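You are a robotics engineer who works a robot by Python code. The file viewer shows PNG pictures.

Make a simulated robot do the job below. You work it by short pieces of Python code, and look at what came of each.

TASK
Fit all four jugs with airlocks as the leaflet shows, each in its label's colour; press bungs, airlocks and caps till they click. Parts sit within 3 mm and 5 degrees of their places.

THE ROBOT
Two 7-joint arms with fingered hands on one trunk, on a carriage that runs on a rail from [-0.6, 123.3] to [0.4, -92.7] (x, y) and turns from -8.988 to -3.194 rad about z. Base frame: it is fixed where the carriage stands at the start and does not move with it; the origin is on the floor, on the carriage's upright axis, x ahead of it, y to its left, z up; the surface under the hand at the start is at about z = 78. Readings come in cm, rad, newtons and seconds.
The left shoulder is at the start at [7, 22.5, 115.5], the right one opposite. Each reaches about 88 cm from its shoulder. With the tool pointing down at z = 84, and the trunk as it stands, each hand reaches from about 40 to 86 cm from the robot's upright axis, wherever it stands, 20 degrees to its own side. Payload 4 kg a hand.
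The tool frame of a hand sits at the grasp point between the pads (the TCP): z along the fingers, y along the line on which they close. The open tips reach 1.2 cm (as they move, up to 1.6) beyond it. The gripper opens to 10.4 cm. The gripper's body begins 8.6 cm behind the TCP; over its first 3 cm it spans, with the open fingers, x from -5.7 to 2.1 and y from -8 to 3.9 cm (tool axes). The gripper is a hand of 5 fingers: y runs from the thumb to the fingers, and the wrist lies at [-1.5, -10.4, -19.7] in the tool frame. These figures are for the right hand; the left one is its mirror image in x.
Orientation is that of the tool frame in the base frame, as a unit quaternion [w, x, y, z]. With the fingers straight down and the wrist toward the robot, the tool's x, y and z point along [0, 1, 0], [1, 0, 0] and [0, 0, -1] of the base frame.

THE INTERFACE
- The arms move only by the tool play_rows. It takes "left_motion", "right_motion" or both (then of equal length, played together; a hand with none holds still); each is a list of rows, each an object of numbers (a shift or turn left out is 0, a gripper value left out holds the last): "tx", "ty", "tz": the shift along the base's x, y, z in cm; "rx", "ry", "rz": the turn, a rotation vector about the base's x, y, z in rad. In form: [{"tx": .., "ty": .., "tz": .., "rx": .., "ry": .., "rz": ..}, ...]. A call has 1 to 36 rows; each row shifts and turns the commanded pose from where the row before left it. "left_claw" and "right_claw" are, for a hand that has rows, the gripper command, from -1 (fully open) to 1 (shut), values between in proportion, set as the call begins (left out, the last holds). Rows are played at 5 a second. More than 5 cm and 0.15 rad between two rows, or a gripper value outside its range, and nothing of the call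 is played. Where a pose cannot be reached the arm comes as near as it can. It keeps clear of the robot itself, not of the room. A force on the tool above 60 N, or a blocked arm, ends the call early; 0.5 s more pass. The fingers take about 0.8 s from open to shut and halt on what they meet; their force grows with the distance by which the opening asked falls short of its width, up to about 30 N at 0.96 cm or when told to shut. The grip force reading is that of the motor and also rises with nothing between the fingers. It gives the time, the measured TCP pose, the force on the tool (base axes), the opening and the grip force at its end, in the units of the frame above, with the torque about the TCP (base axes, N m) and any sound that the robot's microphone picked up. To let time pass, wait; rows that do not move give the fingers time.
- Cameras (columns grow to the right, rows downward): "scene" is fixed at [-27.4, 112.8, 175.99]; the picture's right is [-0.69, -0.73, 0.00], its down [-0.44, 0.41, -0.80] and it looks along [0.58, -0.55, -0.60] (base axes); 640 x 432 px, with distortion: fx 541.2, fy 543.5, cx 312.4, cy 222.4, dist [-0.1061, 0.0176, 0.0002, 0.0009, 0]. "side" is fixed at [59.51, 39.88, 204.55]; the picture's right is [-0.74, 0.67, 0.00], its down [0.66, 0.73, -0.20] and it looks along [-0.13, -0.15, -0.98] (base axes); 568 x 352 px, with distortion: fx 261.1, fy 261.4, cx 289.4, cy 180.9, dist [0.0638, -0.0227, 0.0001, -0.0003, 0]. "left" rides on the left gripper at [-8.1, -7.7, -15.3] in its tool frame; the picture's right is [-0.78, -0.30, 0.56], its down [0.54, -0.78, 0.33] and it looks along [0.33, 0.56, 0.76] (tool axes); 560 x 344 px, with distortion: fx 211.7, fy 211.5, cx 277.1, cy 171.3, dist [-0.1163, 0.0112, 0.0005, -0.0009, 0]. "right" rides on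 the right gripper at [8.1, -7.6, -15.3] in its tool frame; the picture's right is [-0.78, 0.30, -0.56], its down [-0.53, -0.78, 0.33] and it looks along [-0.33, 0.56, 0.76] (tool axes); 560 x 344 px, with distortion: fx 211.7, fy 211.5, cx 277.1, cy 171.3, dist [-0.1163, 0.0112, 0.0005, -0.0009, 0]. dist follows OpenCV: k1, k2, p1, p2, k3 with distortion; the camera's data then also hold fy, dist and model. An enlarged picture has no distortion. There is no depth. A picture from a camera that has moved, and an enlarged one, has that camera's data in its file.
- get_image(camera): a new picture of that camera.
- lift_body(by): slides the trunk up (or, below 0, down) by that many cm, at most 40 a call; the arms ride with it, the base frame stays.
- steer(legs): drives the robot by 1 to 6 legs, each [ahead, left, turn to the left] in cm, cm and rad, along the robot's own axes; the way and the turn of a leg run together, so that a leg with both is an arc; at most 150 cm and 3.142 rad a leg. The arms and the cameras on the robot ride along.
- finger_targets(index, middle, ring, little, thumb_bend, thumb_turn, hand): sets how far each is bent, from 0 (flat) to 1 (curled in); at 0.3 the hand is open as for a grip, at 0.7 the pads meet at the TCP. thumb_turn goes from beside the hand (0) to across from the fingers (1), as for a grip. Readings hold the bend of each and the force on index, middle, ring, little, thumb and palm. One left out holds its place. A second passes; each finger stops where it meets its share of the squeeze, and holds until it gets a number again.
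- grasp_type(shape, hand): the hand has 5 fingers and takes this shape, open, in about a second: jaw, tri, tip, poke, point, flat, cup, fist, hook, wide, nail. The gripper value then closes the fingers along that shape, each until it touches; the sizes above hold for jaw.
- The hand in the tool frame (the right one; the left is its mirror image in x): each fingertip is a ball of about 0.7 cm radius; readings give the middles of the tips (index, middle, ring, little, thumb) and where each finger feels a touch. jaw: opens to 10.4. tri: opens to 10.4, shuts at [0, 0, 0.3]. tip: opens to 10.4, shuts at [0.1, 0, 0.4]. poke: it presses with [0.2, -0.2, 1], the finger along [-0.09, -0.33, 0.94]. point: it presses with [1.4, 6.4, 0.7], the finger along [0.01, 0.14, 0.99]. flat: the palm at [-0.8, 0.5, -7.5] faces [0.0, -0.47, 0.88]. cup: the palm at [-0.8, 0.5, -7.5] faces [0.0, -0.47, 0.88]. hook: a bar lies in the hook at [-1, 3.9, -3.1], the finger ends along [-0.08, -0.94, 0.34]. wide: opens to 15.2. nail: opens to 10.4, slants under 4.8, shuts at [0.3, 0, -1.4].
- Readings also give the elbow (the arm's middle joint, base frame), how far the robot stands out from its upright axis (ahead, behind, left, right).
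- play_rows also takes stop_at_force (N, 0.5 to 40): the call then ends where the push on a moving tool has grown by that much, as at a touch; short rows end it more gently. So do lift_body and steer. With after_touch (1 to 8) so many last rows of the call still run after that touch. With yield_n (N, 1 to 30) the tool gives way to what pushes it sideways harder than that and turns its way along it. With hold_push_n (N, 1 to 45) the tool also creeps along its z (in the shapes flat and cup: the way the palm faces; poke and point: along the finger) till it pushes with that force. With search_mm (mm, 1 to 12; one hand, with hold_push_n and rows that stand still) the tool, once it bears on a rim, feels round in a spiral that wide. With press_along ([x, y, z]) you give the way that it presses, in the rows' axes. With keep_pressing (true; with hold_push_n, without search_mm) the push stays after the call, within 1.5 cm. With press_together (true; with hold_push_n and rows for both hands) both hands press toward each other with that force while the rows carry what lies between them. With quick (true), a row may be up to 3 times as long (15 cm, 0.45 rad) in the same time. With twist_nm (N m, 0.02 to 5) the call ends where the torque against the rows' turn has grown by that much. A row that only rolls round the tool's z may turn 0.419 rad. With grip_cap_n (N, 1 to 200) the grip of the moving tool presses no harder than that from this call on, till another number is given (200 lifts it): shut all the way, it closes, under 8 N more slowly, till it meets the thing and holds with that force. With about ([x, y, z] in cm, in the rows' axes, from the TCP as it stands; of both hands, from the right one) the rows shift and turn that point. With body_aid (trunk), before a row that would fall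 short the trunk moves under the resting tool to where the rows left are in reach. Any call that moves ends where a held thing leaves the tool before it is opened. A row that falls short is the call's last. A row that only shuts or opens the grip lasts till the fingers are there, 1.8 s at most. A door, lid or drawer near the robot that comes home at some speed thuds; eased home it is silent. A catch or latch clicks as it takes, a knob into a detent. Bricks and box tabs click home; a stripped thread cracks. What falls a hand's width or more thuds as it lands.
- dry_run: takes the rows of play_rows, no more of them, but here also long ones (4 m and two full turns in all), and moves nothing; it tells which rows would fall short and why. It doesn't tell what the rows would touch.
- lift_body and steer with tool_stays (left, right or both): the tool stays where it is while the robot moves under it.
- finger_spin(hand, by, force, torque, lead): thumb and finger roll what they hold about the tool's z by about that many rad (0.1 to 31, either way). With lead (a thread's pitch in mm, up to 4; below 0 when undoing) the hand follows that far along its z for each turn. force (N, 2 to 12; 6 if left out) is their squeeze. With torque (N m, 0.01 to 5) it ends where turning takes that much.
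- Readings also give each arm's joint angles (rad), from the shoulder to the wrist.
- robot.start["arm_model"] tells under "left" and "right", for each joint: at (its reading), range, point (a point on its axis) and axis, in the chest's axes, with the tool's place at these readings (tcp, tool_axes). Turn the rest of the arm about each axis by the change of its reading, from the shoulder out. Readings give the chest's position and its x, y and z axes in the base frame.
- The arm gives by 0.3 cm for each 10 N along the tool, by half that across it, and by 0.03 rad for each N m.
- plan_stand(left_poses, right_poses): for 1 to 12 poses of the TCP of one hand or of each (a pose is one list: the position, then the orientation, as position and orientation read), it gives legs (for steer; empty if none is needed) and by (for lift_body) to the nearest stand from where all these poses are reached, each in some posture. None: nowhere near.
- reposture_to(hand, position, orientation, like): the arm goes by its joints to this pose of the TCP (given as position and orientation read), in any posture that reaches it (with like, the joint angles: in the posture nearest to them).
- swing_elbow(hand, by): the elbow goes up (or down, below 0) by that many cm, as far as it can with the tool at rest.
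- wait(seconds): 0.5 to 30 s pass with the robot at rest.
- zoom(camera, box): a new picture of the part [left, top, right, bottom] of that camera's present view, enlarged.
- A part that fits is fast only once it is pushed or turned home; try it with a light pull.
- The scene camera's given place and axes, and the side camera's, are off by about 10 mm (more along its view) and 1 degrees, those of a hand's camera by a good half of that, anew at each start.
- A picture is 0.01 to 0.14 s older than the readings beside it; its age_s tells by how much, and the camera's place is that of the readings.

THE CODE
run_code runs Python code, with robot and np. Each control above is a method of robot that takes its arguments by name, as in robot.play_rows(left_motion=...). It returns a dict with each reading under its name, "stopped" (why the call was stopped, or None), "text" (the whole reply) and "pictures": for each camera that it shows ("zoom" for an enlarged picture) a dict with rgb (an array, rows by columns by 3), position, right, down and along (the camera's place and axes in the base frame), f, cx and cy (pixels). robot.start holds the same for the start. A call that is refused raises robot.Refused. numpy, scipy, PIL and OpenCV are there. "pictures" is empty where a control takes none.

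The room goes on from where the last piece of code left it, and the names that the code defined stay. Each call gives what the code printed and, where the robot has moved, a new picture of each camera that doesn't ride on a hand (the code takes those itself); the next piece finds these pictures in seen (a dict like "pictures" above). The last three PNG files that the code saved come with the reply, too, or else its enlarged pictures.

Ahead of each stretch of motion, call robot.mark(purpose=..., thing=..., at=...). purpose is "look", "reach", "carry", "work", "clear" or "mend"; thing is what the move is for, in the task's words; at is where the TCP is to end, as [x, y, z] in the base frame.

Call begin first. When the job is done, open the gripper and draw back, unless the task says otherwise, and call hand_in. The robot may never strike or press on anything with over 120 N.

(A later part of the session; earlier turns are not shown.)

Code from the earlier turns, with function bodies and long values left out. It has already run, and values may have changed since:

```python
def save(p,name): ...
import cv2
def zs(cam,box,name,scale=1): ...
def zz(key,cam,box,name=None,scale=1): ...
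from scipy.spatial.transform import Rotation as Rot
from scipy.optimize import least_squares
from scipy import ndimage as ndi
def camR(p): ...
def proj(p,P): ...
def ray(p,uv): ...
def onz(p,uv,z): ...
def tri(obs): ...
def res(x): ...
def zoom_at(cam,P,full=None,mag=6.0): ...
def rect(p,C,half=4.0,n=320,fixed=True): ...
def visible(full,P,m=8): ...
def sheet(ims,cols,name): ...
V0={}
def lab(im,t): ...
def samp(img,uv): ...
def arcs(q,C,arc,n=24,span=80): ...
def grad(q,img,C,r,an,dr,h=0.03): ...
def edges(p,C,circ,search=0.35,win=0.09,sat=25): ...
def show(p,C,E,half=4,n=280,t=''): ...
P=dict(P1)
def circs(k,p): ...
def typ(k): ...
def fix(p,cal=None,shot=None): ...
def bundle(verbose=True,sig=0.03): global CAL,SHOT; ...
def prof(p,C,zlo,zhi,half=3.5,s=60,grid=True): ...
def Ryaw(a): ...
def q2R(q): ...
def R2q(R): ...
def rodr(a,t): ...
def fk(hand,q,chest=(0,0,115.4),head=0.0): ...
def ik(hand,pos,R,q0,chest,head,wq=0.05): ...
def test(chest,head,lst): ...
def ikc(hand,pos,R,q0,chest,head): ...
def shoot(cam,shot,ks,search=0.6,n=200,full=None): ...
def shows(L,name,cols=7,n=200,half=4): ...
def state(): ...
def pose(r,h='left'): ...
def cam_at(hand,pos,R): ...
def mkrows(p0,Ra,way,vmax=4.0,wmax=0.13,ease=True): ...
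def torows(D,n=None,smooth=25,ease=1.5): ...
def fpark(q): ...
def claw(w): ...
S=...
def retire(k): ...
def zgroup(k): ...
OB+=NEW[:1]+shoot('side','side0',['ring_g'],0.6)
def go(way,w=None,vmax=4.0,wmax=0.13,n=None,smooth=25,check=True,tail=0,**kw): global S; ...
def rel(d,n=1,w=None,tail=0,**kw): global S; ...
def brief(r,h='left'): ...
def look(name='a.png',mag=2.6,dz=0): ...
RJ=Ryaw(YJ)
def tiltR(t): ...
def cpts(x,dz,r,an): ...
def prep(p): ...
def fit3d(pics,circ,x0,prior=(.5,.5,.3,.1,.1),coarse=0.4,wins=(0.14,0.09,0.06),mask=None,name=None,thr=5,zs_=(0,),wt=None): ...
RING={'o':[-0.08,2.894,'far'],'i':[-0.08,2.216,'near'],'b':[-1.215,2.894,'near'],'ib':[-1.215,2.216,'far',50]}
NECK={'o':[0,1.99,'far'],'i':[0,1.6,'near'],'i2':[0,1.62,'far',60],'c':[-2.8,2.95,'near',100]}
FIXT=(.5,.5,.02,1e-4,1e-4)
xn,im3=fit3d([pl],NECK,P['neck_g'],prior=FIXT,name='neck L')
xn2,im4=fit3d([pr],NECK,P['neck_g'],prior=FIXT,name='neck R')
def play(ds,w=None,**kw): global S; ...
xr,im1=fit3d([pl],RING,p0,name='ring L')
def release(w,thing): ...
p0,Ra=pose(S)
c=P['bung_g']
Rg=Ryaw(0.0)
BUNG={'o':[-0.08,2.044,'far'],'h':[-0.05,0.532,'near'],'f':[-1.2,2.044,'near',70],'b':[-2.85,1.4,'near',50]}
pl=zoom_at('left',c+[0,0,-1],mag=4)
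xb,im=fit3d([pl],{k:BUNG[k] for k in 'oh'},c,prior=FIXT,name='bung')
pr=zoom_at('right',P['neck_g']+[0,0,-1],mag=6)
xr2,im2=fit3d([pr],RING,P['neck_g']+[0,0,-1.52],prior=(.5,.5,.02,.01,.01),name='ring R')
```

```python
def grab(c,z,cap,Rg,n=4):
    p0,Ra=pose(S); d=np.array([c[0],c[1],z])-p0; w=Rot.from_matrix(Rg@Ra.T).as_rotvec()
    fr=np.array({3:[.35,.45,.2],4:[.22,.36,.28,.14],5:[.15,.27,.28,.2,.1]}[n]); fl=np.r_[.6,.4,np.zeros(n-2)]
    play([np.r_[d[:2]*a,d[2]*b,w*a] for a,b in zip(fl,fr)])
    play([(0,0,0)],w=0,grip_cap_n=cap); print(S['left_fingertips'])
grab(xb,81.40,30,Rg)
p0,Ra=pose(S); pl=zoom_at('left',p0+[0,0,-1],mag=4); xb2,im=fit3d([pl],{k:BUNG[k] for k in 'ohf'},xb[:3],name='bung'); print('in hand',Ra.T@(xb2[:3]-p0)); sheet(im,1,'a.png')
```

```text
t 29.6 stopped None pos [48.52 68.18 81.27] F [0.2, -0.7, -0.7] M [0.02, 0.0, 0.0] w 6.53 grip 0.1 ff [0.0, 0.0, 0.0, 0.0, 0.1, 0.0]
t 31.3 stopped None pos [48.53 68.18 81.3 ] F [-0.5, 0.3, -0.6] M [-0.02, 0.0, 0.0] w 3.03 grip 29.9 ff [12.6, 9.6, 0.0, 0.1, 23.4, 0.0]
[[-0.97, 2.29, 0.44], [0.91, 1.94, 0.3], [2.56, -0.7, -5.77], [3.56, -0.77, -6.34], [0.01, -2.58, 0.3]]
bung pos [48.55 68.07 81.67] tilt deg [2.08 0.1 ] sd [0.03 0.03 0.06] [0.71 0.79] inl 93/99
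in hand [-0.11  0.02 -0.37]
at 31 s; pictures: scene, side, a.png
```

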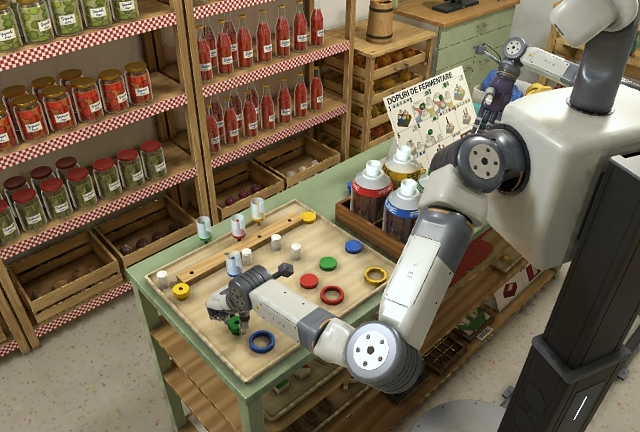

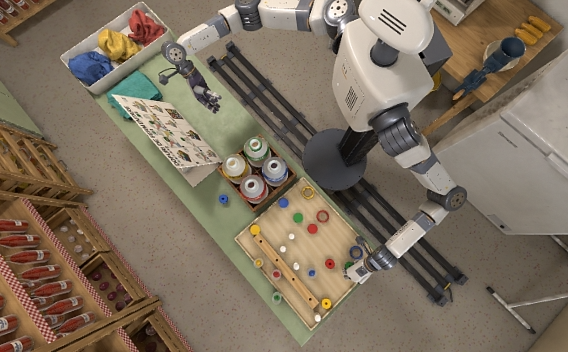

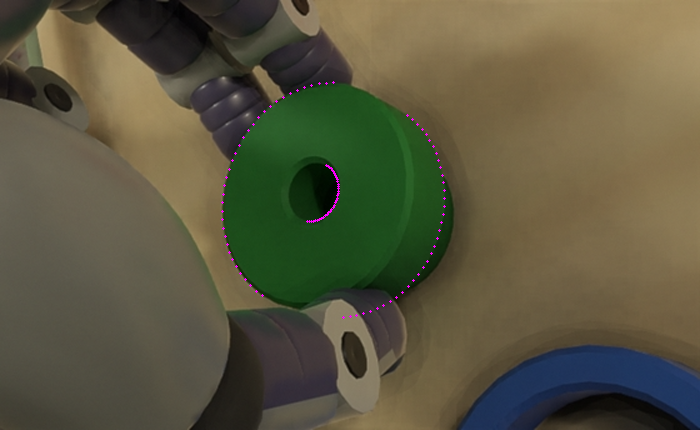

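```python
retire('bung_g')
c=P['neck_g']; p0,Ra=pose(S)
robot.mark(purpose='carry',thing='green bung',at=[c[0],c[1],98.7])
go([(p0+[0,0,10],Ra),([55,37,102],Ryaw(-0.4)),([49,13,105],RJ),([c[0],c[1],104.5],RJ),([c[0],c[1],101.0],RJ)],smooth=20,tail=1)
p0,Ra=pose(S)
def two(dz=-1.5,magl=4,magr=6):
    p0,Ra=pose(S); pl=zoom_at('left',p0+[0,0,dz],mag=magl); pr=zoom_at('right',p0+[0,0,dz],mag=magr); pr['shot']='right2'; return pl,pr
pl,pr=two(-2)
xb,im1=fit3d([pl],{k:BUNG[k] for k in 'ohf'},p0+[0,0,0.25],prior=(.5,.5,.08,.1,.1),name='bung L'); xb2,im2=fit3d([pr],BUNG,p0+[0,0,0.25],prior=(.5,.5,.08,.1,.1),name='bung R')
xn,im3=fit3d([pl],{k:NECK[k] for k in ('i','o','i2')},c,prior=FIXT,coarse=0.2,name='neck L'); xn2,im4=fit3d([pr],{k:NECK[k] for k in ('i','o','i2')},c,prior=FIXT,coarse=0.2,name='neck R')
sheet(im1+im2+im3+im4,2,'a.png')
```

```text
t 36.6 stopped None pos [ 45.16   1.63 100.95] F [0.5, 0.4, -1.1] M [-0.03, -0.01, -0.03] w 2.5 grip 29.9 ff [16.2, 13.5, 0.0, 0.0, 29.4, 0.0]
bung L pos [ 45.14   1.56 101.25] tilt deg [1.26 0.1 ] sd [0.03 0.01 0.05] [0.76 0.62] inl 95/95
bung R pos [ 45.24   1.31 101.28] tilt deg [2.18 2.25] sd [0.03 0.08 0.05] [0.43 0.66] inl 77/92
neck L pos [44.95  1.64 97.7 ] tilt deg [ 0. -0.] sd [0.02 0.01 0.02] [0.01 0.01] inl 29/38
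neck R pos [44.88  1.57 97.7 ] tilt deg [-0.  0.] sd [0.01 0.03 0.02] [0.01 0.01] inl 58/64
at 37 s; pictures: scene, side, a.png
```

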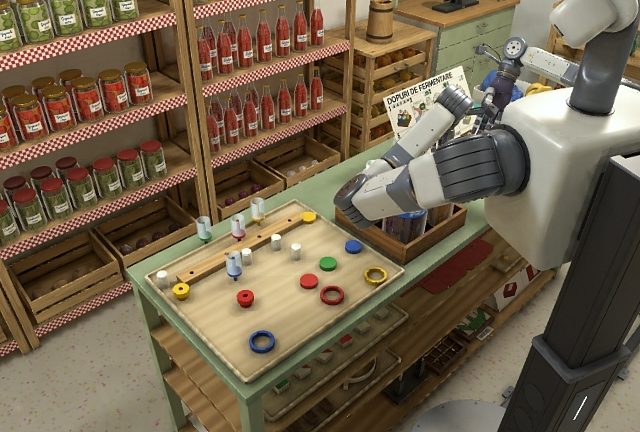

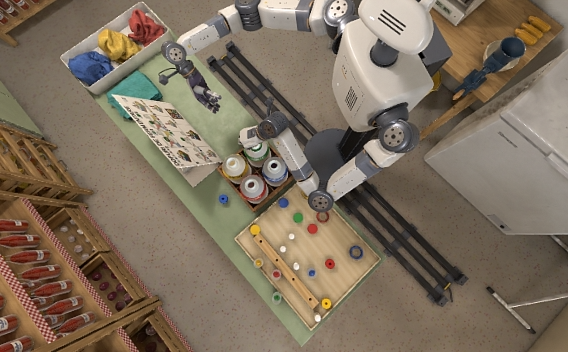

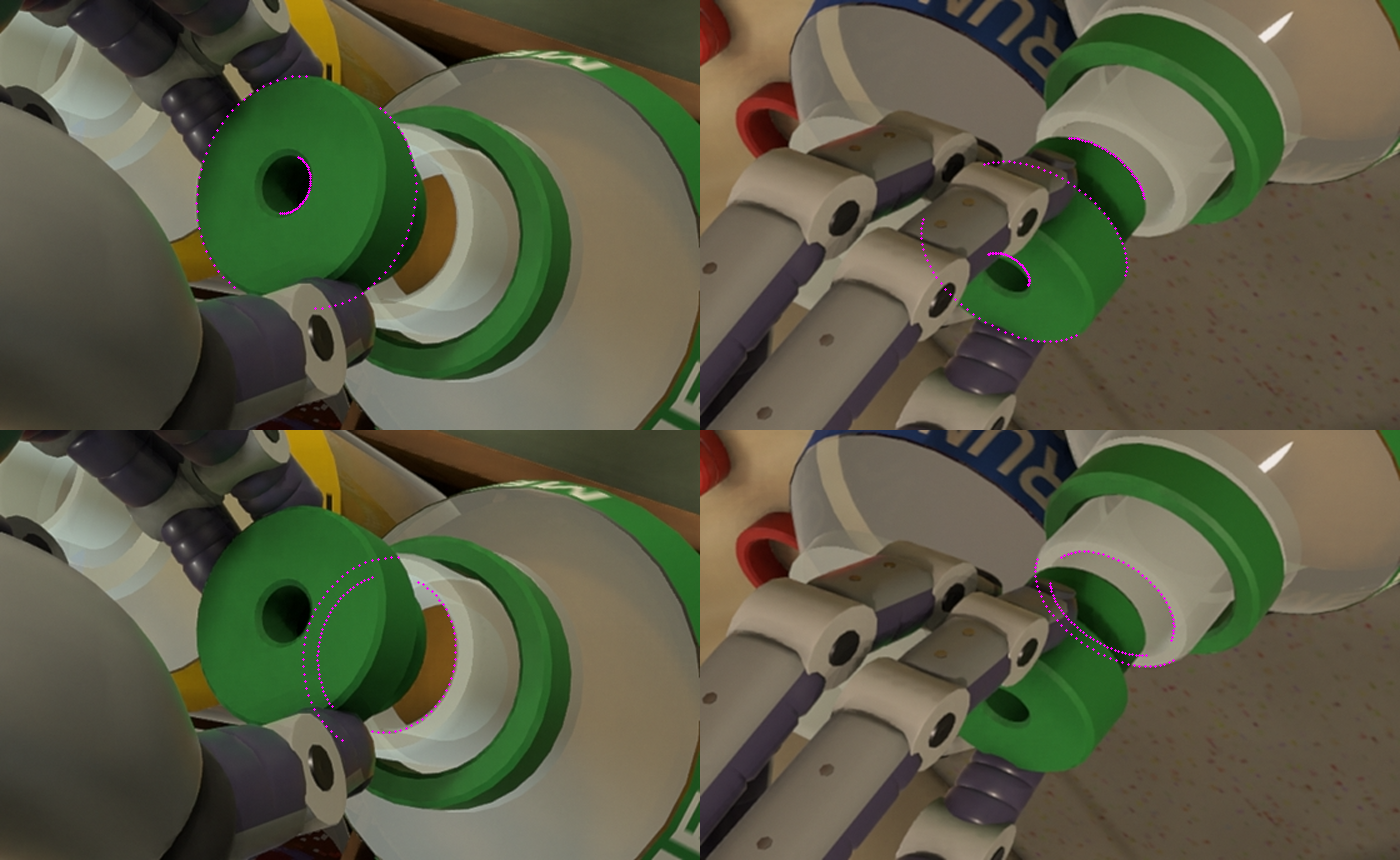

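```python
print(S['left_fingertips'],S['left_bend'])
xb,im=fit3d([pl,pr],[{k:BUNG[k] for k in 'ohf'},BUNG],xb,prior=(.5,.5,.1,.1,.1),coarse=0,name='both')
def align(x,target,dzt):
    """shift and turn for the TCP so that the part's axis is upright over target"""
    p0,_=pose(S); w=-np.array([x[3],x[4],0]); top=p0+Rot.from_rotvec(w).apply(x[:3]-p0)
    d=np.array([target[0]-top[0],target[1]-top[1],0]); print('shift',d,'turn deg',np.degrees(w)); return d,w
d,w=align(xb,[44.91,1.60],0)
play([np.r_[d+[0,0,-0.1],w],(0,0,-0.2)]+[(0,0,-0.3)]*8,stop_at_force=6)
print(S['left_fingertips'])
pl,pr=two(-1); p0,Ra=pose(S)
xb,im=fit3d([pl,pr],[{k:BUNG[k] for k in 'ohf'}]*2,p0+[0,0,0.3],prior=(.5,.5,.15,.1,.1),name='both'); sheet(im,2,'a.png')
```

```text
[[-0.76, 2.24, 0.4], [1.01, 1.91, 0.41], [2.5, -0.51, -6.59], [3.77, -0.63, -7.03], [0.1, -2.47, 0.33]] [0.58, 0.61, 1.0, 1.0, 0.57, 1.0]
both pos [ 45.15   1.56 101.23] tilt deg [ 1.77 -0.07] sd [0.01 0.01 0.01] [0.43 0.43] inl 133/152
shift [-0.24  0.04  0.  ] turn deg [-1.77  0.07 -0.  ]
t 38.7 stopped stopped in row 8 (left hand): the force on the tool changed by as much as was asked; the commanded pose now lies on the row's line, as far along as the tool got pos [44.83  1.69 99.57] F [1.8, -0.5, -4.1] M [0.04, -0.07, 0.09] w 2.36 grip 29.7 ff [15.5, 16.9, 0.0, 0.0, 27.8, 0.1]
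   >> stopped in row 8 (left hand): the force on the tool changed by as much as was asked; the commanded pose now lies on the row's line, as far along as the tool got
[[-0.76, 2.24, 0.4], [0.89, 1.88, 0.45], [2.5, -0.51, -6.59], [3.77, -0.63, -7.03], [0.1, -2.47, 0.33]]
both pos [44.94  1.57 99.8 ] tilt deg [0.29 0.15] sd [0.01 0.01 0.01] [0.49 0.46] inl 128/145
at 39 s; pictures: scene, side, a.png
```

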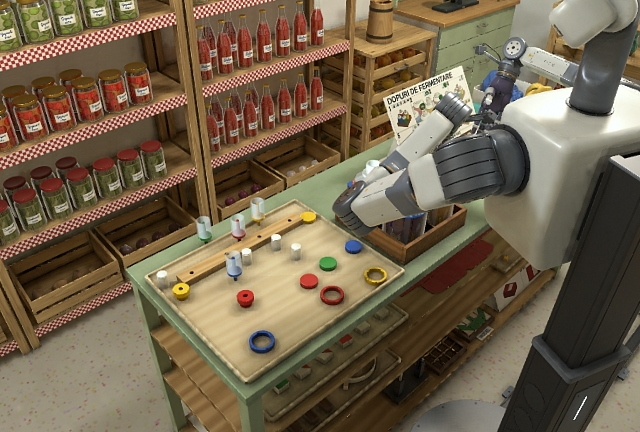

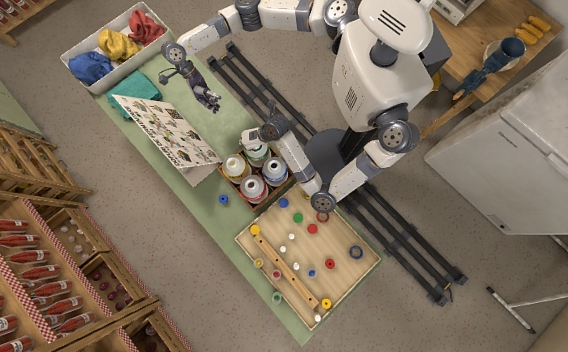

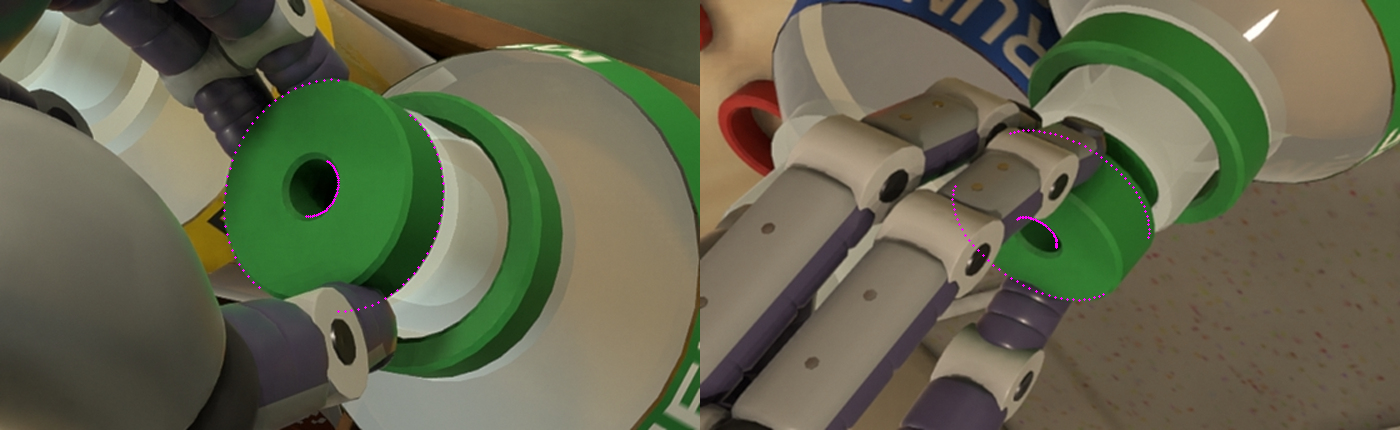

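```python
robot.mark(purpose='work',thing='green bung',at=[44.85,1.65,98.7])
play([(0,0,-0.15)]*11,stop_at_force=26)
print(S['left_fingertips'])
pl,pr=two(-1); p0,Ra=pose(S)
xb,im=fit3d([pl,pr],[{k:BUNG[k] for k in 'ohf'}]*2,p0+[0,0,0.3],prior=(.5,.5,.3,.1,.1),zs_=(-.2,0,.2,.4),name='both'); sheet(im,2,'a.png')
```

```text
t 41.4 stopped None pos [44.9   1.69 98.9 ] F [2.7, 1.9, 12.8] M [0.01, -0.03, -0.03] w 2.44 grip 30.0 ff [17.3, 16.3, 0.1, 0.1, 30.9, 0.1]
   >> heard: snap
[[-0.76, 2.24, 0.4], [0.89, 1.88, 0.45], [2.5, -0.51, -6.59], [3.77, -0.63, -7.03], [0.01, -2.5, 0.31]]
both pos [44.89  1.54 99.42] tilt deg [-0.62  0.29] sd [0.01 0.01 0.01] [0.44 0.42] inl 134/152
at 41 s; pictures: scene, side, a.png
```

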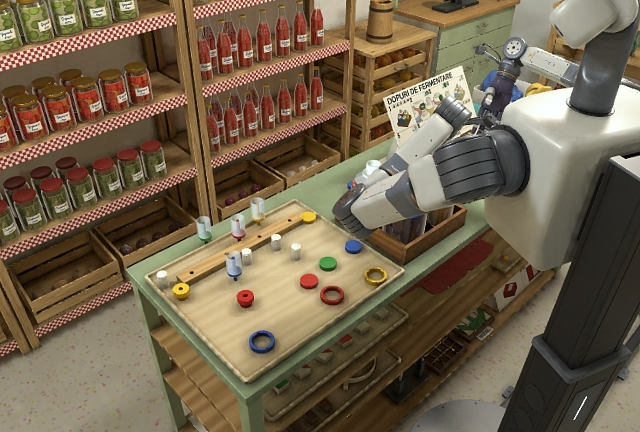

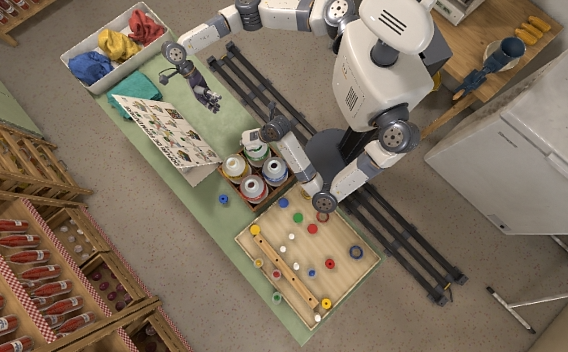

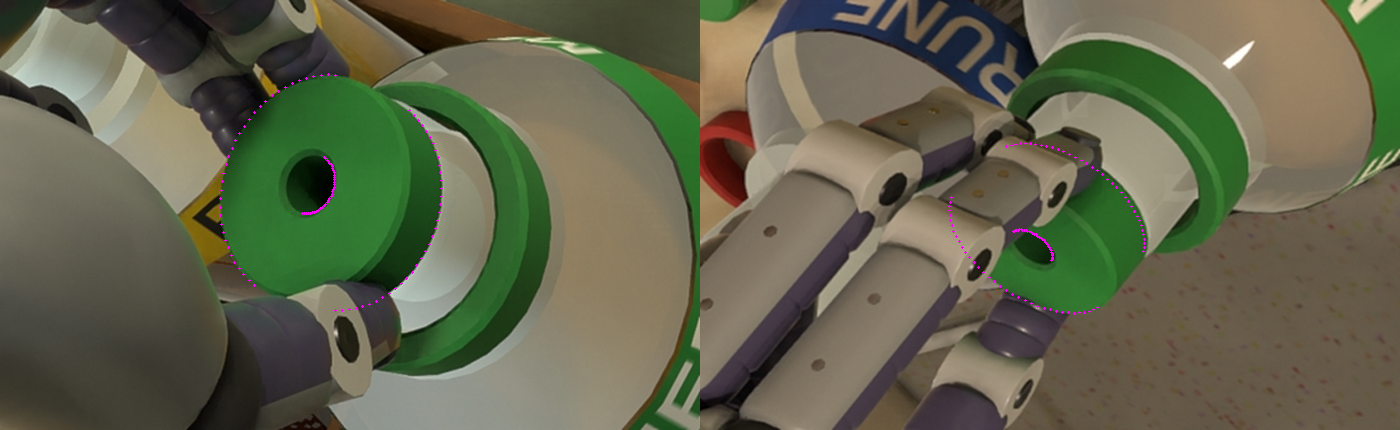

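```python
c=P['neck_g']
sheet([prof(pr,c,-5,4,s=80),prof(pl,c,-8,5,s=55),prof(V0['bung_r','scene'],P['bung_r'],-5,2,s=80)],3,'a.png')
pb=zoom_at('right',P['bung_b']+[0,0,-1]); pb['shot']='right2'; sheet([prof(pb,P['bung_b'],-5,2,s=80)],1,'b.png')
```

```text
slope 0.659
slope 1.534
slope 0.987
slope 0.992
at 41 s; pictures: a.png, b.png
```

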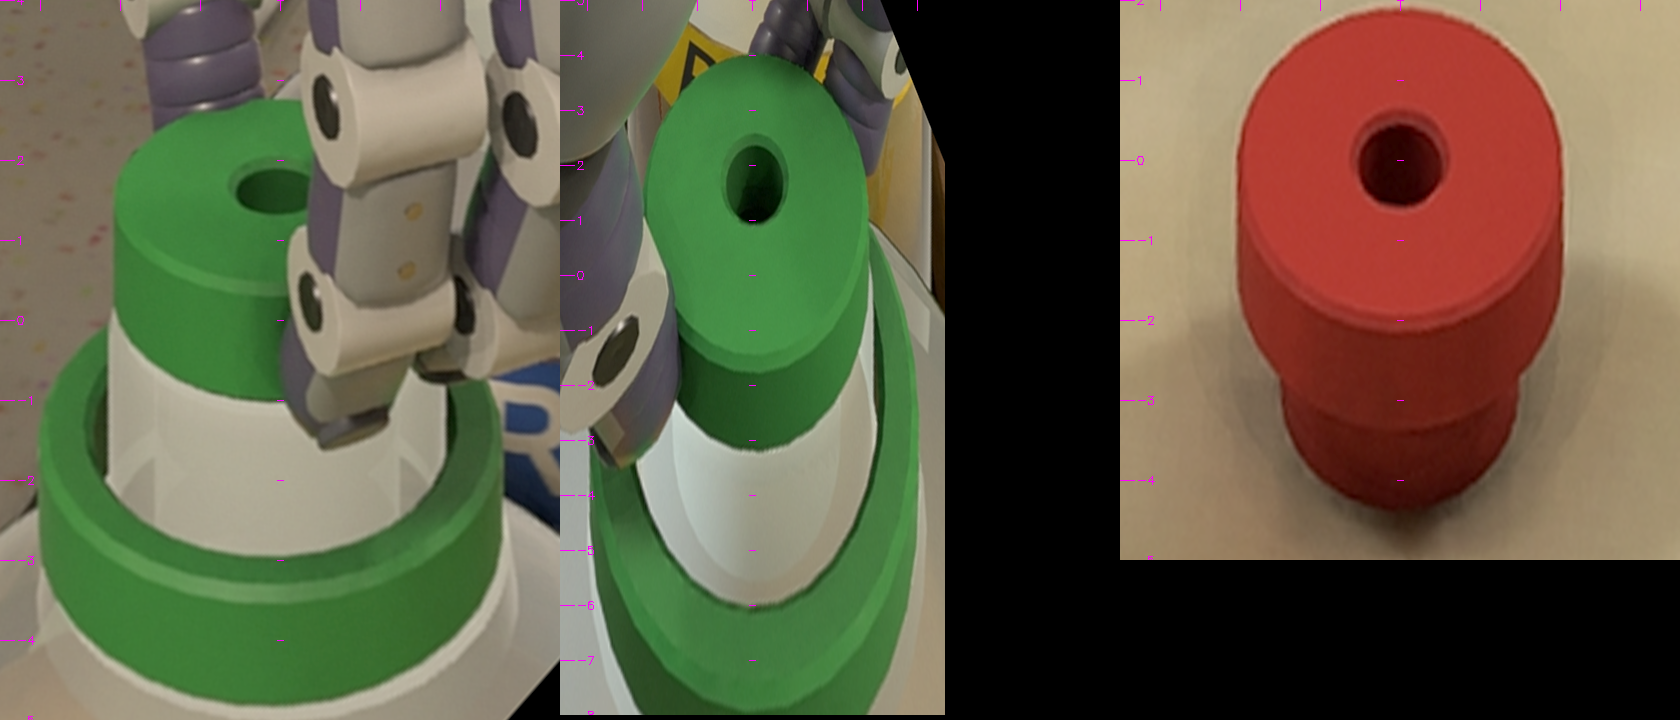

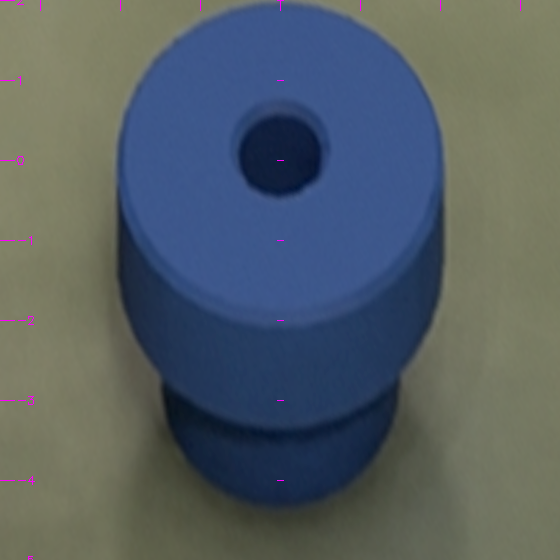

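```python
def stretch(im,lo=None,hi=None):
    g=im.astype(float); w=g.min(2); m=w>110; lo=lo or np.percentile(w[m],3); hi=hi or np.percentile(w[m],99)
    return np.clip((g-lo)/(hi-lo)*220+20,0,255).astype(np.uint8)
def avgzoom(cam,C,n=6,mag=6):
    ps=[zoom_at(cam,C,mag=mag) for i in range(n)]; p=ps[0]; p['rgb']=np.mean([a['rgb'] for a in ps],0).astype(np.uint8)
    if cam=='right': p['shot']='right2'
    return p
pr=avgzoom('right',c); pl=avgzoom('left',c+[0,0,0.5])
old=[o for o in OB if o['k']=='neck_g' and o['shot']=='right2'][0]['p']
a=prof(pr,c,-3,3,half=3,s=100,grid=False); b=prof(old,c,-3,3,half=3,s=100,grid=False); d=prof(pl,c,-6,2,half=3,s=75,grid=False)
sheet([stretch(a),stretch(b),stretch(d)],3,'a.png')
```

```text
slope 0.659
slope 0.651
slope 1.534
at 41 s; pictures: a.png
```

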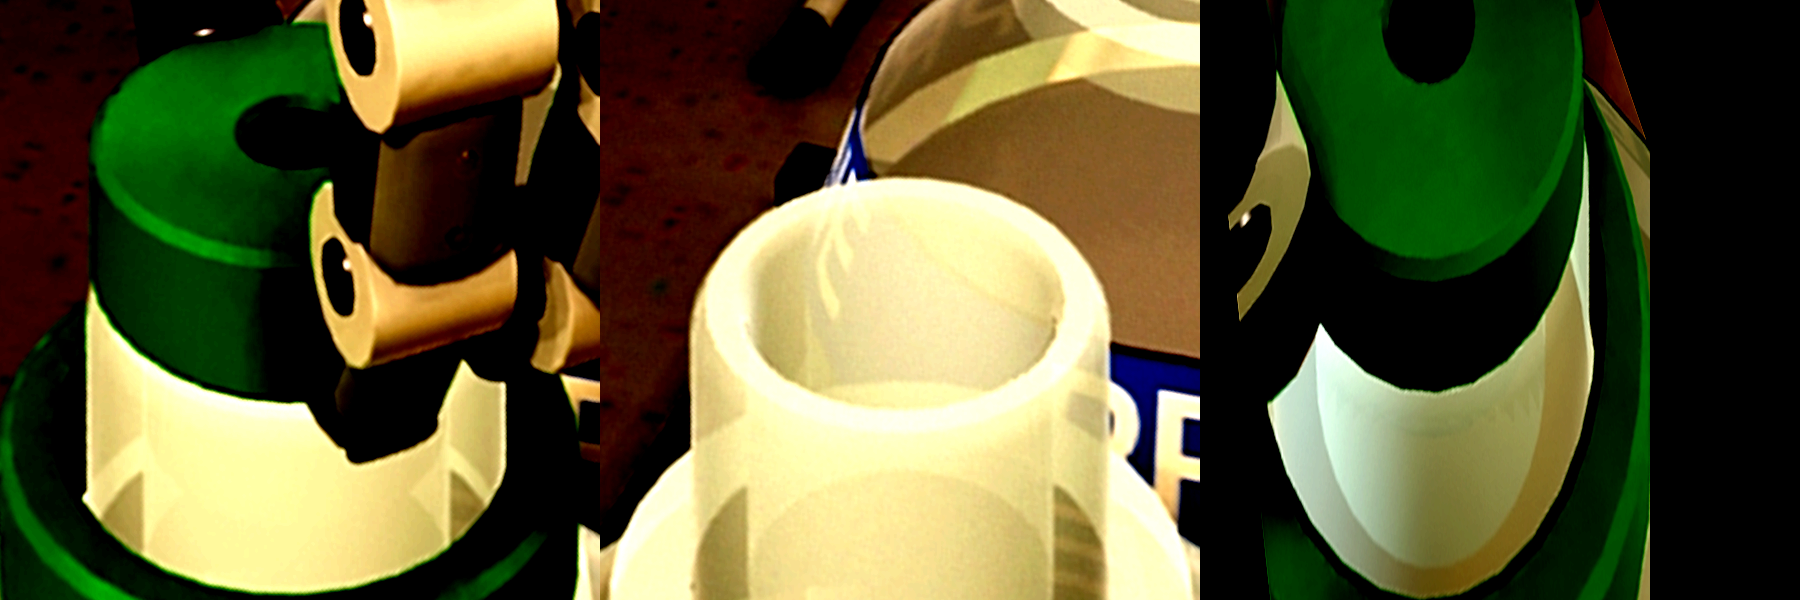

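```python
play([(0,0,-0.12)]*6+[(0,0,0)]*2,stop_at_force=16)
print(S['left_fingertips'])
pl,pr=two(-1); p0,Ra=pose(S)
xb,im=fit3d([pl,pr],[{k:BUNG[k] for k in 'ohf'}]*2,[44.89,1.55,99.3],prior=(.5,.5,.3,.1,.1),coarse=0.12,zs_=(-.3,-.2,-.1,0,.1,.2),name='both'); sheet(im,2,'a.png')
```

```text
t 43.1 stopped None pos [44.89  1.67 98.78] F [2.7, 3.4, 23.3] M [0.04, 0.01, 0.08] w 2.69 grip 29.9 ff [16.5, 25.2, 0.1, 0.1, 32.7, 0.1]
[[-0.91, 2.19, 0.41], [0.81, 1.81, 0.16], [2.5, -0.51, -6.59], [3.77, -0.63, -7.03], [0.01, -2.5, 0.31]]
both pos [44.64  1.61 99.11] tilt deg [ 0.25 -0.79] sd [0.01 0.01 0.01] [0.47 0.42] inl 128/156
at 43 s; pictures: scene, side, a.png
```

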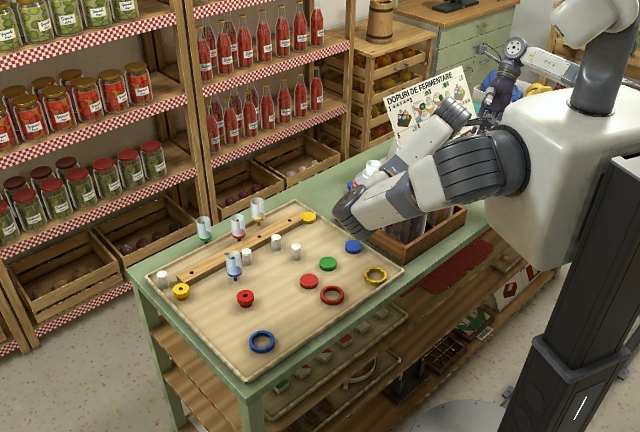

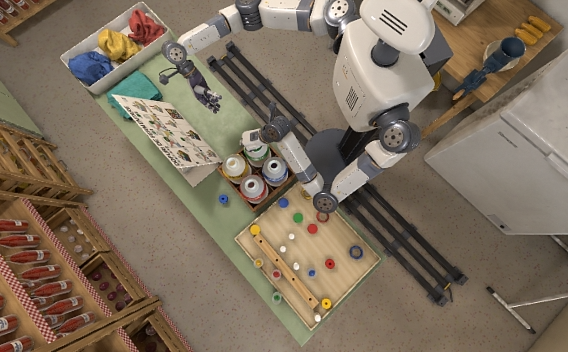

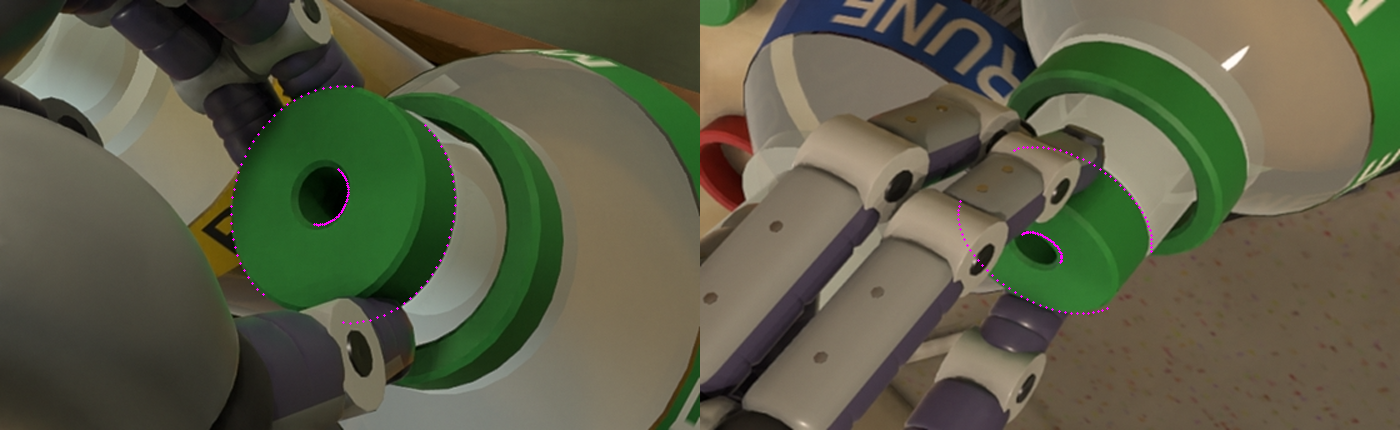

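```python
a2=prof(pr,c,-3,3,half=3,s=100,grid=False)
sheet([a,a2,np.clip(128+2*(a2.astype(int)-a),0,255).astype(np.uint8)],3,'a.png')
print(pr['position'],pr['along'],old['position'],old['along'])
xb,im=fit3d([pr],[{k:BUNG[k] for k in 'ohf'}],[44.88,1.57,99.35],prior=(.1,.02,.3,.03,.03),coarse=0.04,zs_=(-.3,-.2,-.1,0,.1,.2),name='R')
```

```text
slope 0.662
[ 55.53 -27.63 118.8 ] [-0.35  0.42 -0.83] [ 55.67 -27.68 118.52] [-0.35  0.43 -0.83]
R pos [44.77  1.57 99.22] tilt deg [ 0.08 -1.29] sd [0.02 0.02 0.02] [0.51 0.58] inl 57/75
at 43 s; pictures: a.png
```

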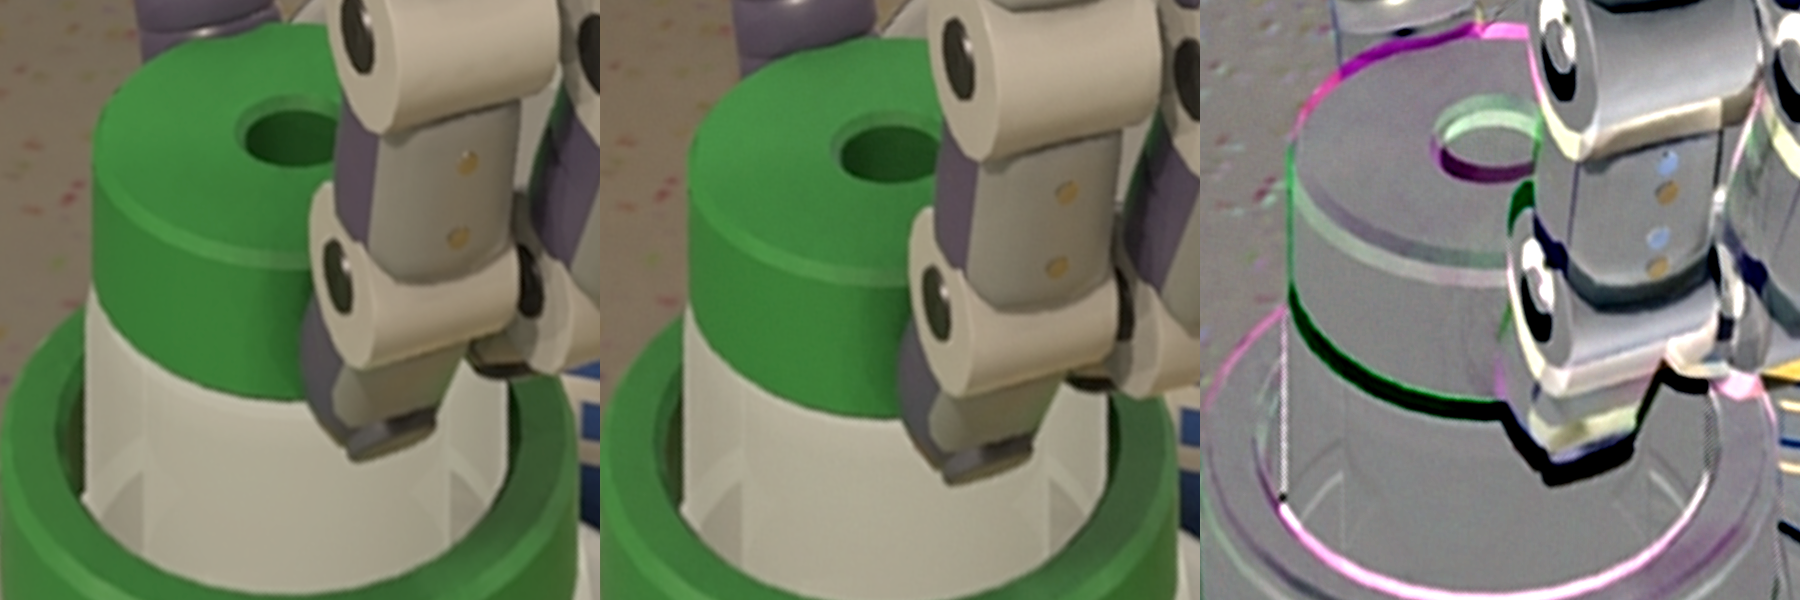

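```python
f0=S['left_wrist_force'][2]
play([(0,0,0.25)]*4+[(0,0,0.1)]*7,stop_at_force=f0+5)
pl,pr=two(-1)
a3=prof(pr,c,-3,3,half=3,s=100,grid=False); sheet([a,a2,a3],3,'a.png')
xb,im=fit3d([pr],[{k:BUNG[k] for k in 'ohf'}],[44.88,1.57,99.25],prior=(.1,.02,.3,.03,.03),coarse=0.04,zs_=(-.3,-.2,-.1,0,.1,.2),name='R')
```

```text
t 45.6 stopped None pos [44.79  1.54 98.91] F [2.0, -0.2, -5.5] M [-0.03, -0.03, 0.04] w 2.54 grip 30.5 ff [16.0, 17.5, 0.1, 0.1, 28.4, 0.1]
slope 0.65
R pos [44.92  1.57 98.98] tilt deg [-0.26  0.65] sd [0.02 0.02 0.02] [0.69 1.04] inl 20/42
at 46 s; pictures: scene, side, a.png
```

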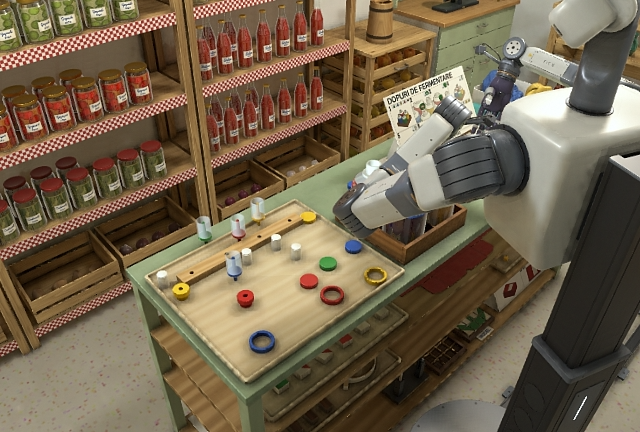

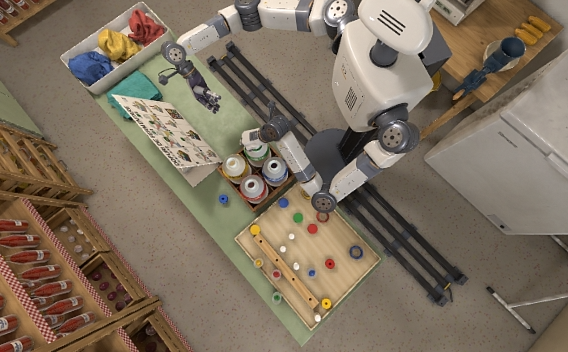

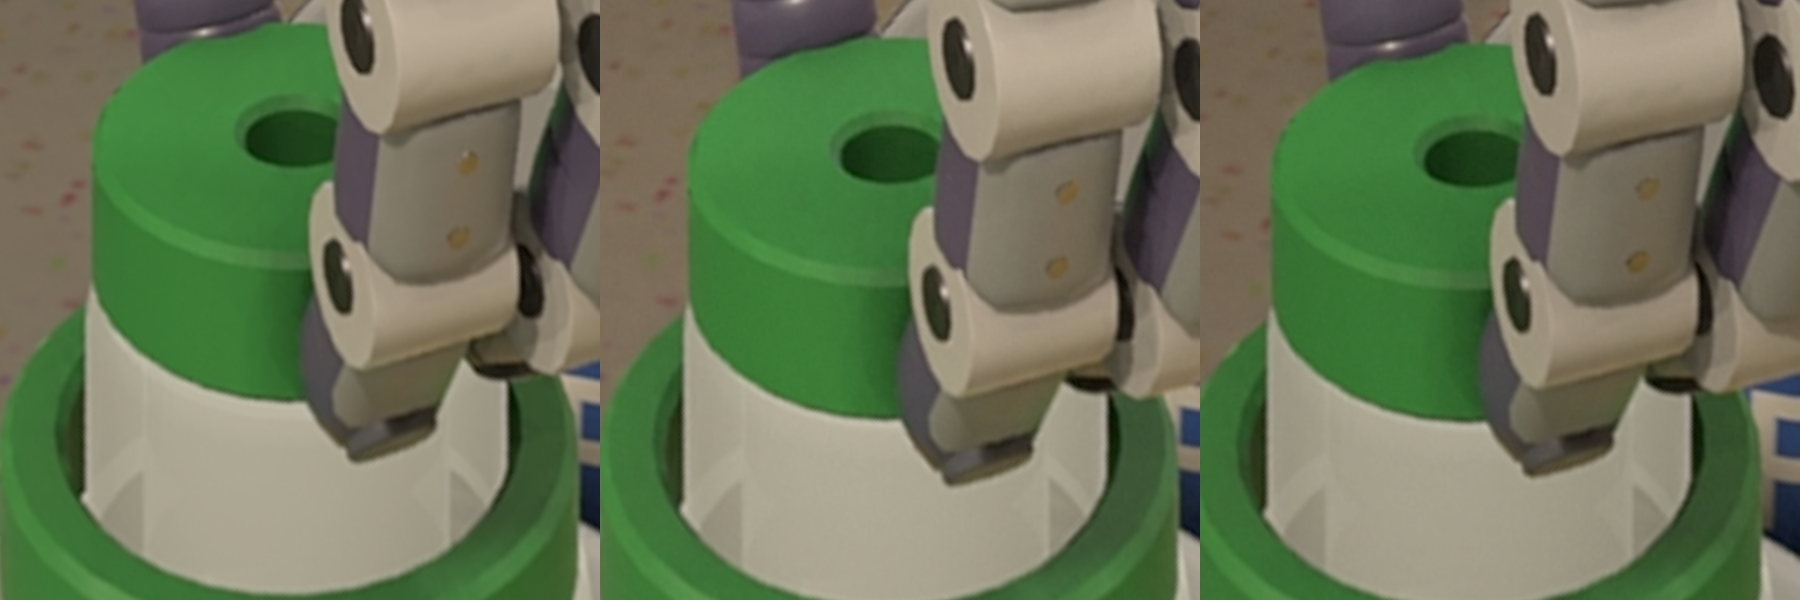

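```python
release(6.4,'green bung')
p0,Ra=pose(S); c=P['air_g']; Rg=Ryaw(0.05)
robot.mark(purpose='reach',thing='green airlock',at=[c[0],c[1],83.9])
go([(p0+[0,0,6],Ra),([58,20,104],Ryaw(-0.5)),([c[0]-1,c[1]-2,95],Rg),([c[0],c[1],93],Rg),([c[0],c[1],88.8],Rg)],smooth=20,tail=1)
print(S['left_joint angles'],S['left_elbow'])
AIR={'o':[0,1.85,'far'],'o2':[-0.1,1.88,'near',70],'i':[0,1.68,'all'],'b':[-5.6,1.9,'near',80],'t':[-5.0,1.88,'near',80],'p':[-0.65,0.26,'far',90]}
pl=zoom_at('left',c+[0,0,-3],mag=4); xa,im=fit3d([pl],AIR,c,prior=FIXT,name='air'); print(c)
pr=zoom_at('right',P['neck_g']+[0,0,0],mag=6); pr['shot']='right2'
xb,im2=fit3d([pr],[{k:BUNG[k] for k in 'ohf'}],[44.88,1.57,99.2],prior=(.3,.3,.02,.01,.01),coarse=0.3,name='bung R')
sheet(im+im2+[prof(pl,xa[:3],-9.5,3,s=34),prof(pr,P['neck_g'],-3,3.5,s=66)],2,'a.png')
```

```text
t 47.6 stopped None pos [44.75  1.69 98.92] F [-0.1, 0.1, 0.4] M [-0.04, 0.0, -0.01] w 6.34 grip 0.1 ff [0.1, 0.1, 0.0, 0.0, 0.1, 0.0]
t 52.2 stopped None pos [80.77 55.53 88.96] F [-0.7, 0.1, -0.1] M [-0.02, 0.01, 0.0] w 6.33 grip 0.1 ff [0.0, 0.0, 0.0, 0.1, 0.0, 0.0]
[0.691, 0.834, -0.365, 0.92, 0.756, -0.932, 0.182] [38.1, 57.89, 109.96]
air pos [80.8  55.79 86.41] tilt deg [-0.  0.] sd [0.01 0.01 0.02] [0.01 0.01] inl 155/189
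[80.75 55.7  86.39]
bung R pos [44.75  1.3  99.2 ] tilt deg [0.74 0.14] sd [0.01 0.03 0.02] [0.29 0.35] inl 84/99
slope 1.596
slope 0.647
at 52 s; pictures: scene, side, a.png
```

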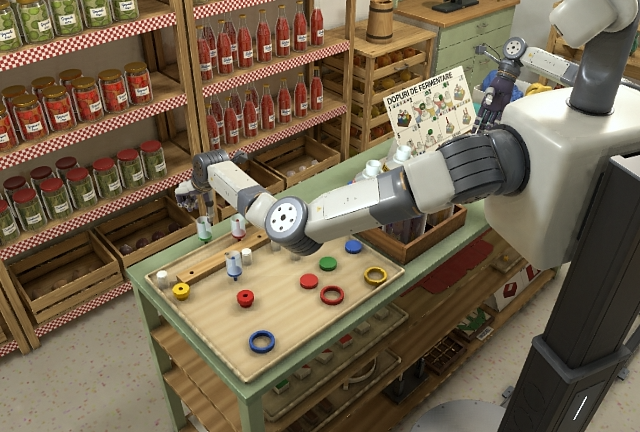

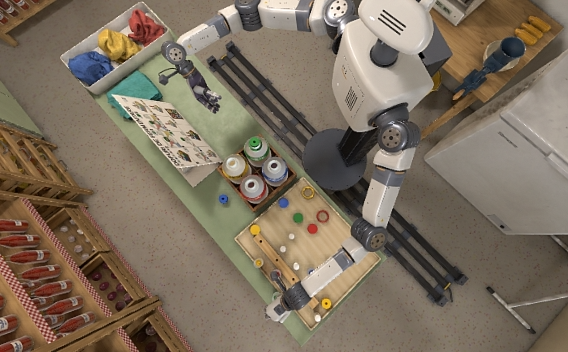

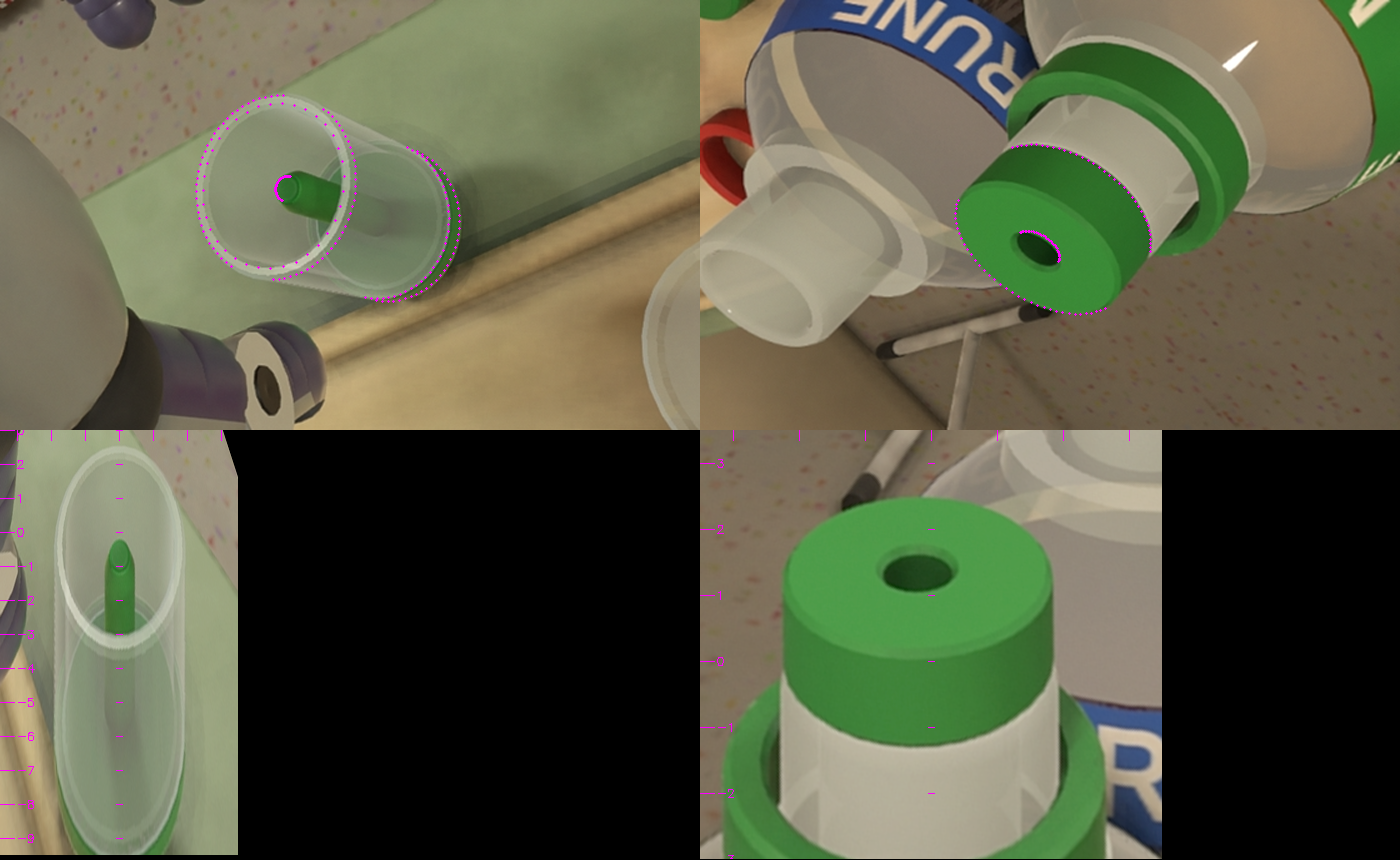

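```python
def sidecheck():
    for k in ['neck_b','neck_r','neck_y']:
        p=zoom_at('side',P[k]); x,_=fit3d([p],{a:NECK[a] for a in ('o','i','i2')},P[k],prior=FIXT,name=k); print('     d',x[:3]-P[k])
sidecheck()
ps=zoom_at('side',[44.87,1.58,99.1])
xb,im2=fit3d([pr,ps],[{k:BUNG[k] for k in 'ohf'}]*2,[44.8,1.57,99.1],prior=(.3,.3,.2,.01,.01),coarse=0.2,name='bung R+side')
grab(xa,83.9,6,Rg,n=5)
p0,Ra=pose(S); pl=zoom_at('left',p0+[0,0,0],mag=3.5); xa2,im=fit3d([pl],AIR,xa[:3],prior=(.5,.5,.05,.1,.1),name='air'); print('in hand',Ra.T@(xa2[:3]-p0)); sheet(im+im2,2,'a.png')
```

```text
neck_b pos [45.03 14.14 97.7 ] tilt deg [-0. -0.] sd [0.01 0.01 0.02] [0.01 0.01] inl 56/66
     d [-0.02 -0.03  0.  ]
neck_r pos [57.61 13.97 97.7 ] tilt deg [ 0. -0.] sd [0.01 0.01 0.02] [0.01 0.01] inl 50/54
     d [-0.02 -0.06 -0.  ]
neck_y pos [57.44  1.41 97.7 ] tilt deg [-0.  0.] sd [0.01 0.01 0.02] [0.01 0.01] inl 46/82
     d [-0.02 -0.02  0.  ]
bung R+side pos [44.69  1.53 99.07] tilt deg [0.32 0.35] sd [0.01 0.01 0.01] [0.32 0.35] inl 138/197
t 53.6 stopped None pos [80.8  55.98 83.88] F [1.0, -0.6, 0.2] M [0.03, 0.0, 0.04] w 6.33 grip 0.1 ff [0.1, 0.0, 0.0, 0.0, 0.0, 0.1]
t 55.3 stopped None pos [80.8  55.99 83.93] F [0.6, 0.3, -0.3] M [0.04, -0.01, -0.01] w 3.17 grip 2.6 ff [0.0, 0.7, 0.0, 0.0, 0.7, 0.1]
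[[-0.85, 2.2, 0.31], [0.8, 1.74, 0.34], [2.55, -0.8, -5.57], [3.72, -0.8, -6.26], [-0.06, -2.83, 0.29]]
air pos [80.7  55.69 86.35] tilt deg [-0.04  0.4 ] sd [0.02 0.02 0.03] [0.17 0.18] inl 155/183
in hand [-0.29 -0.11 -2.42]
at 55 s; pictures: scene, side, a.png
```

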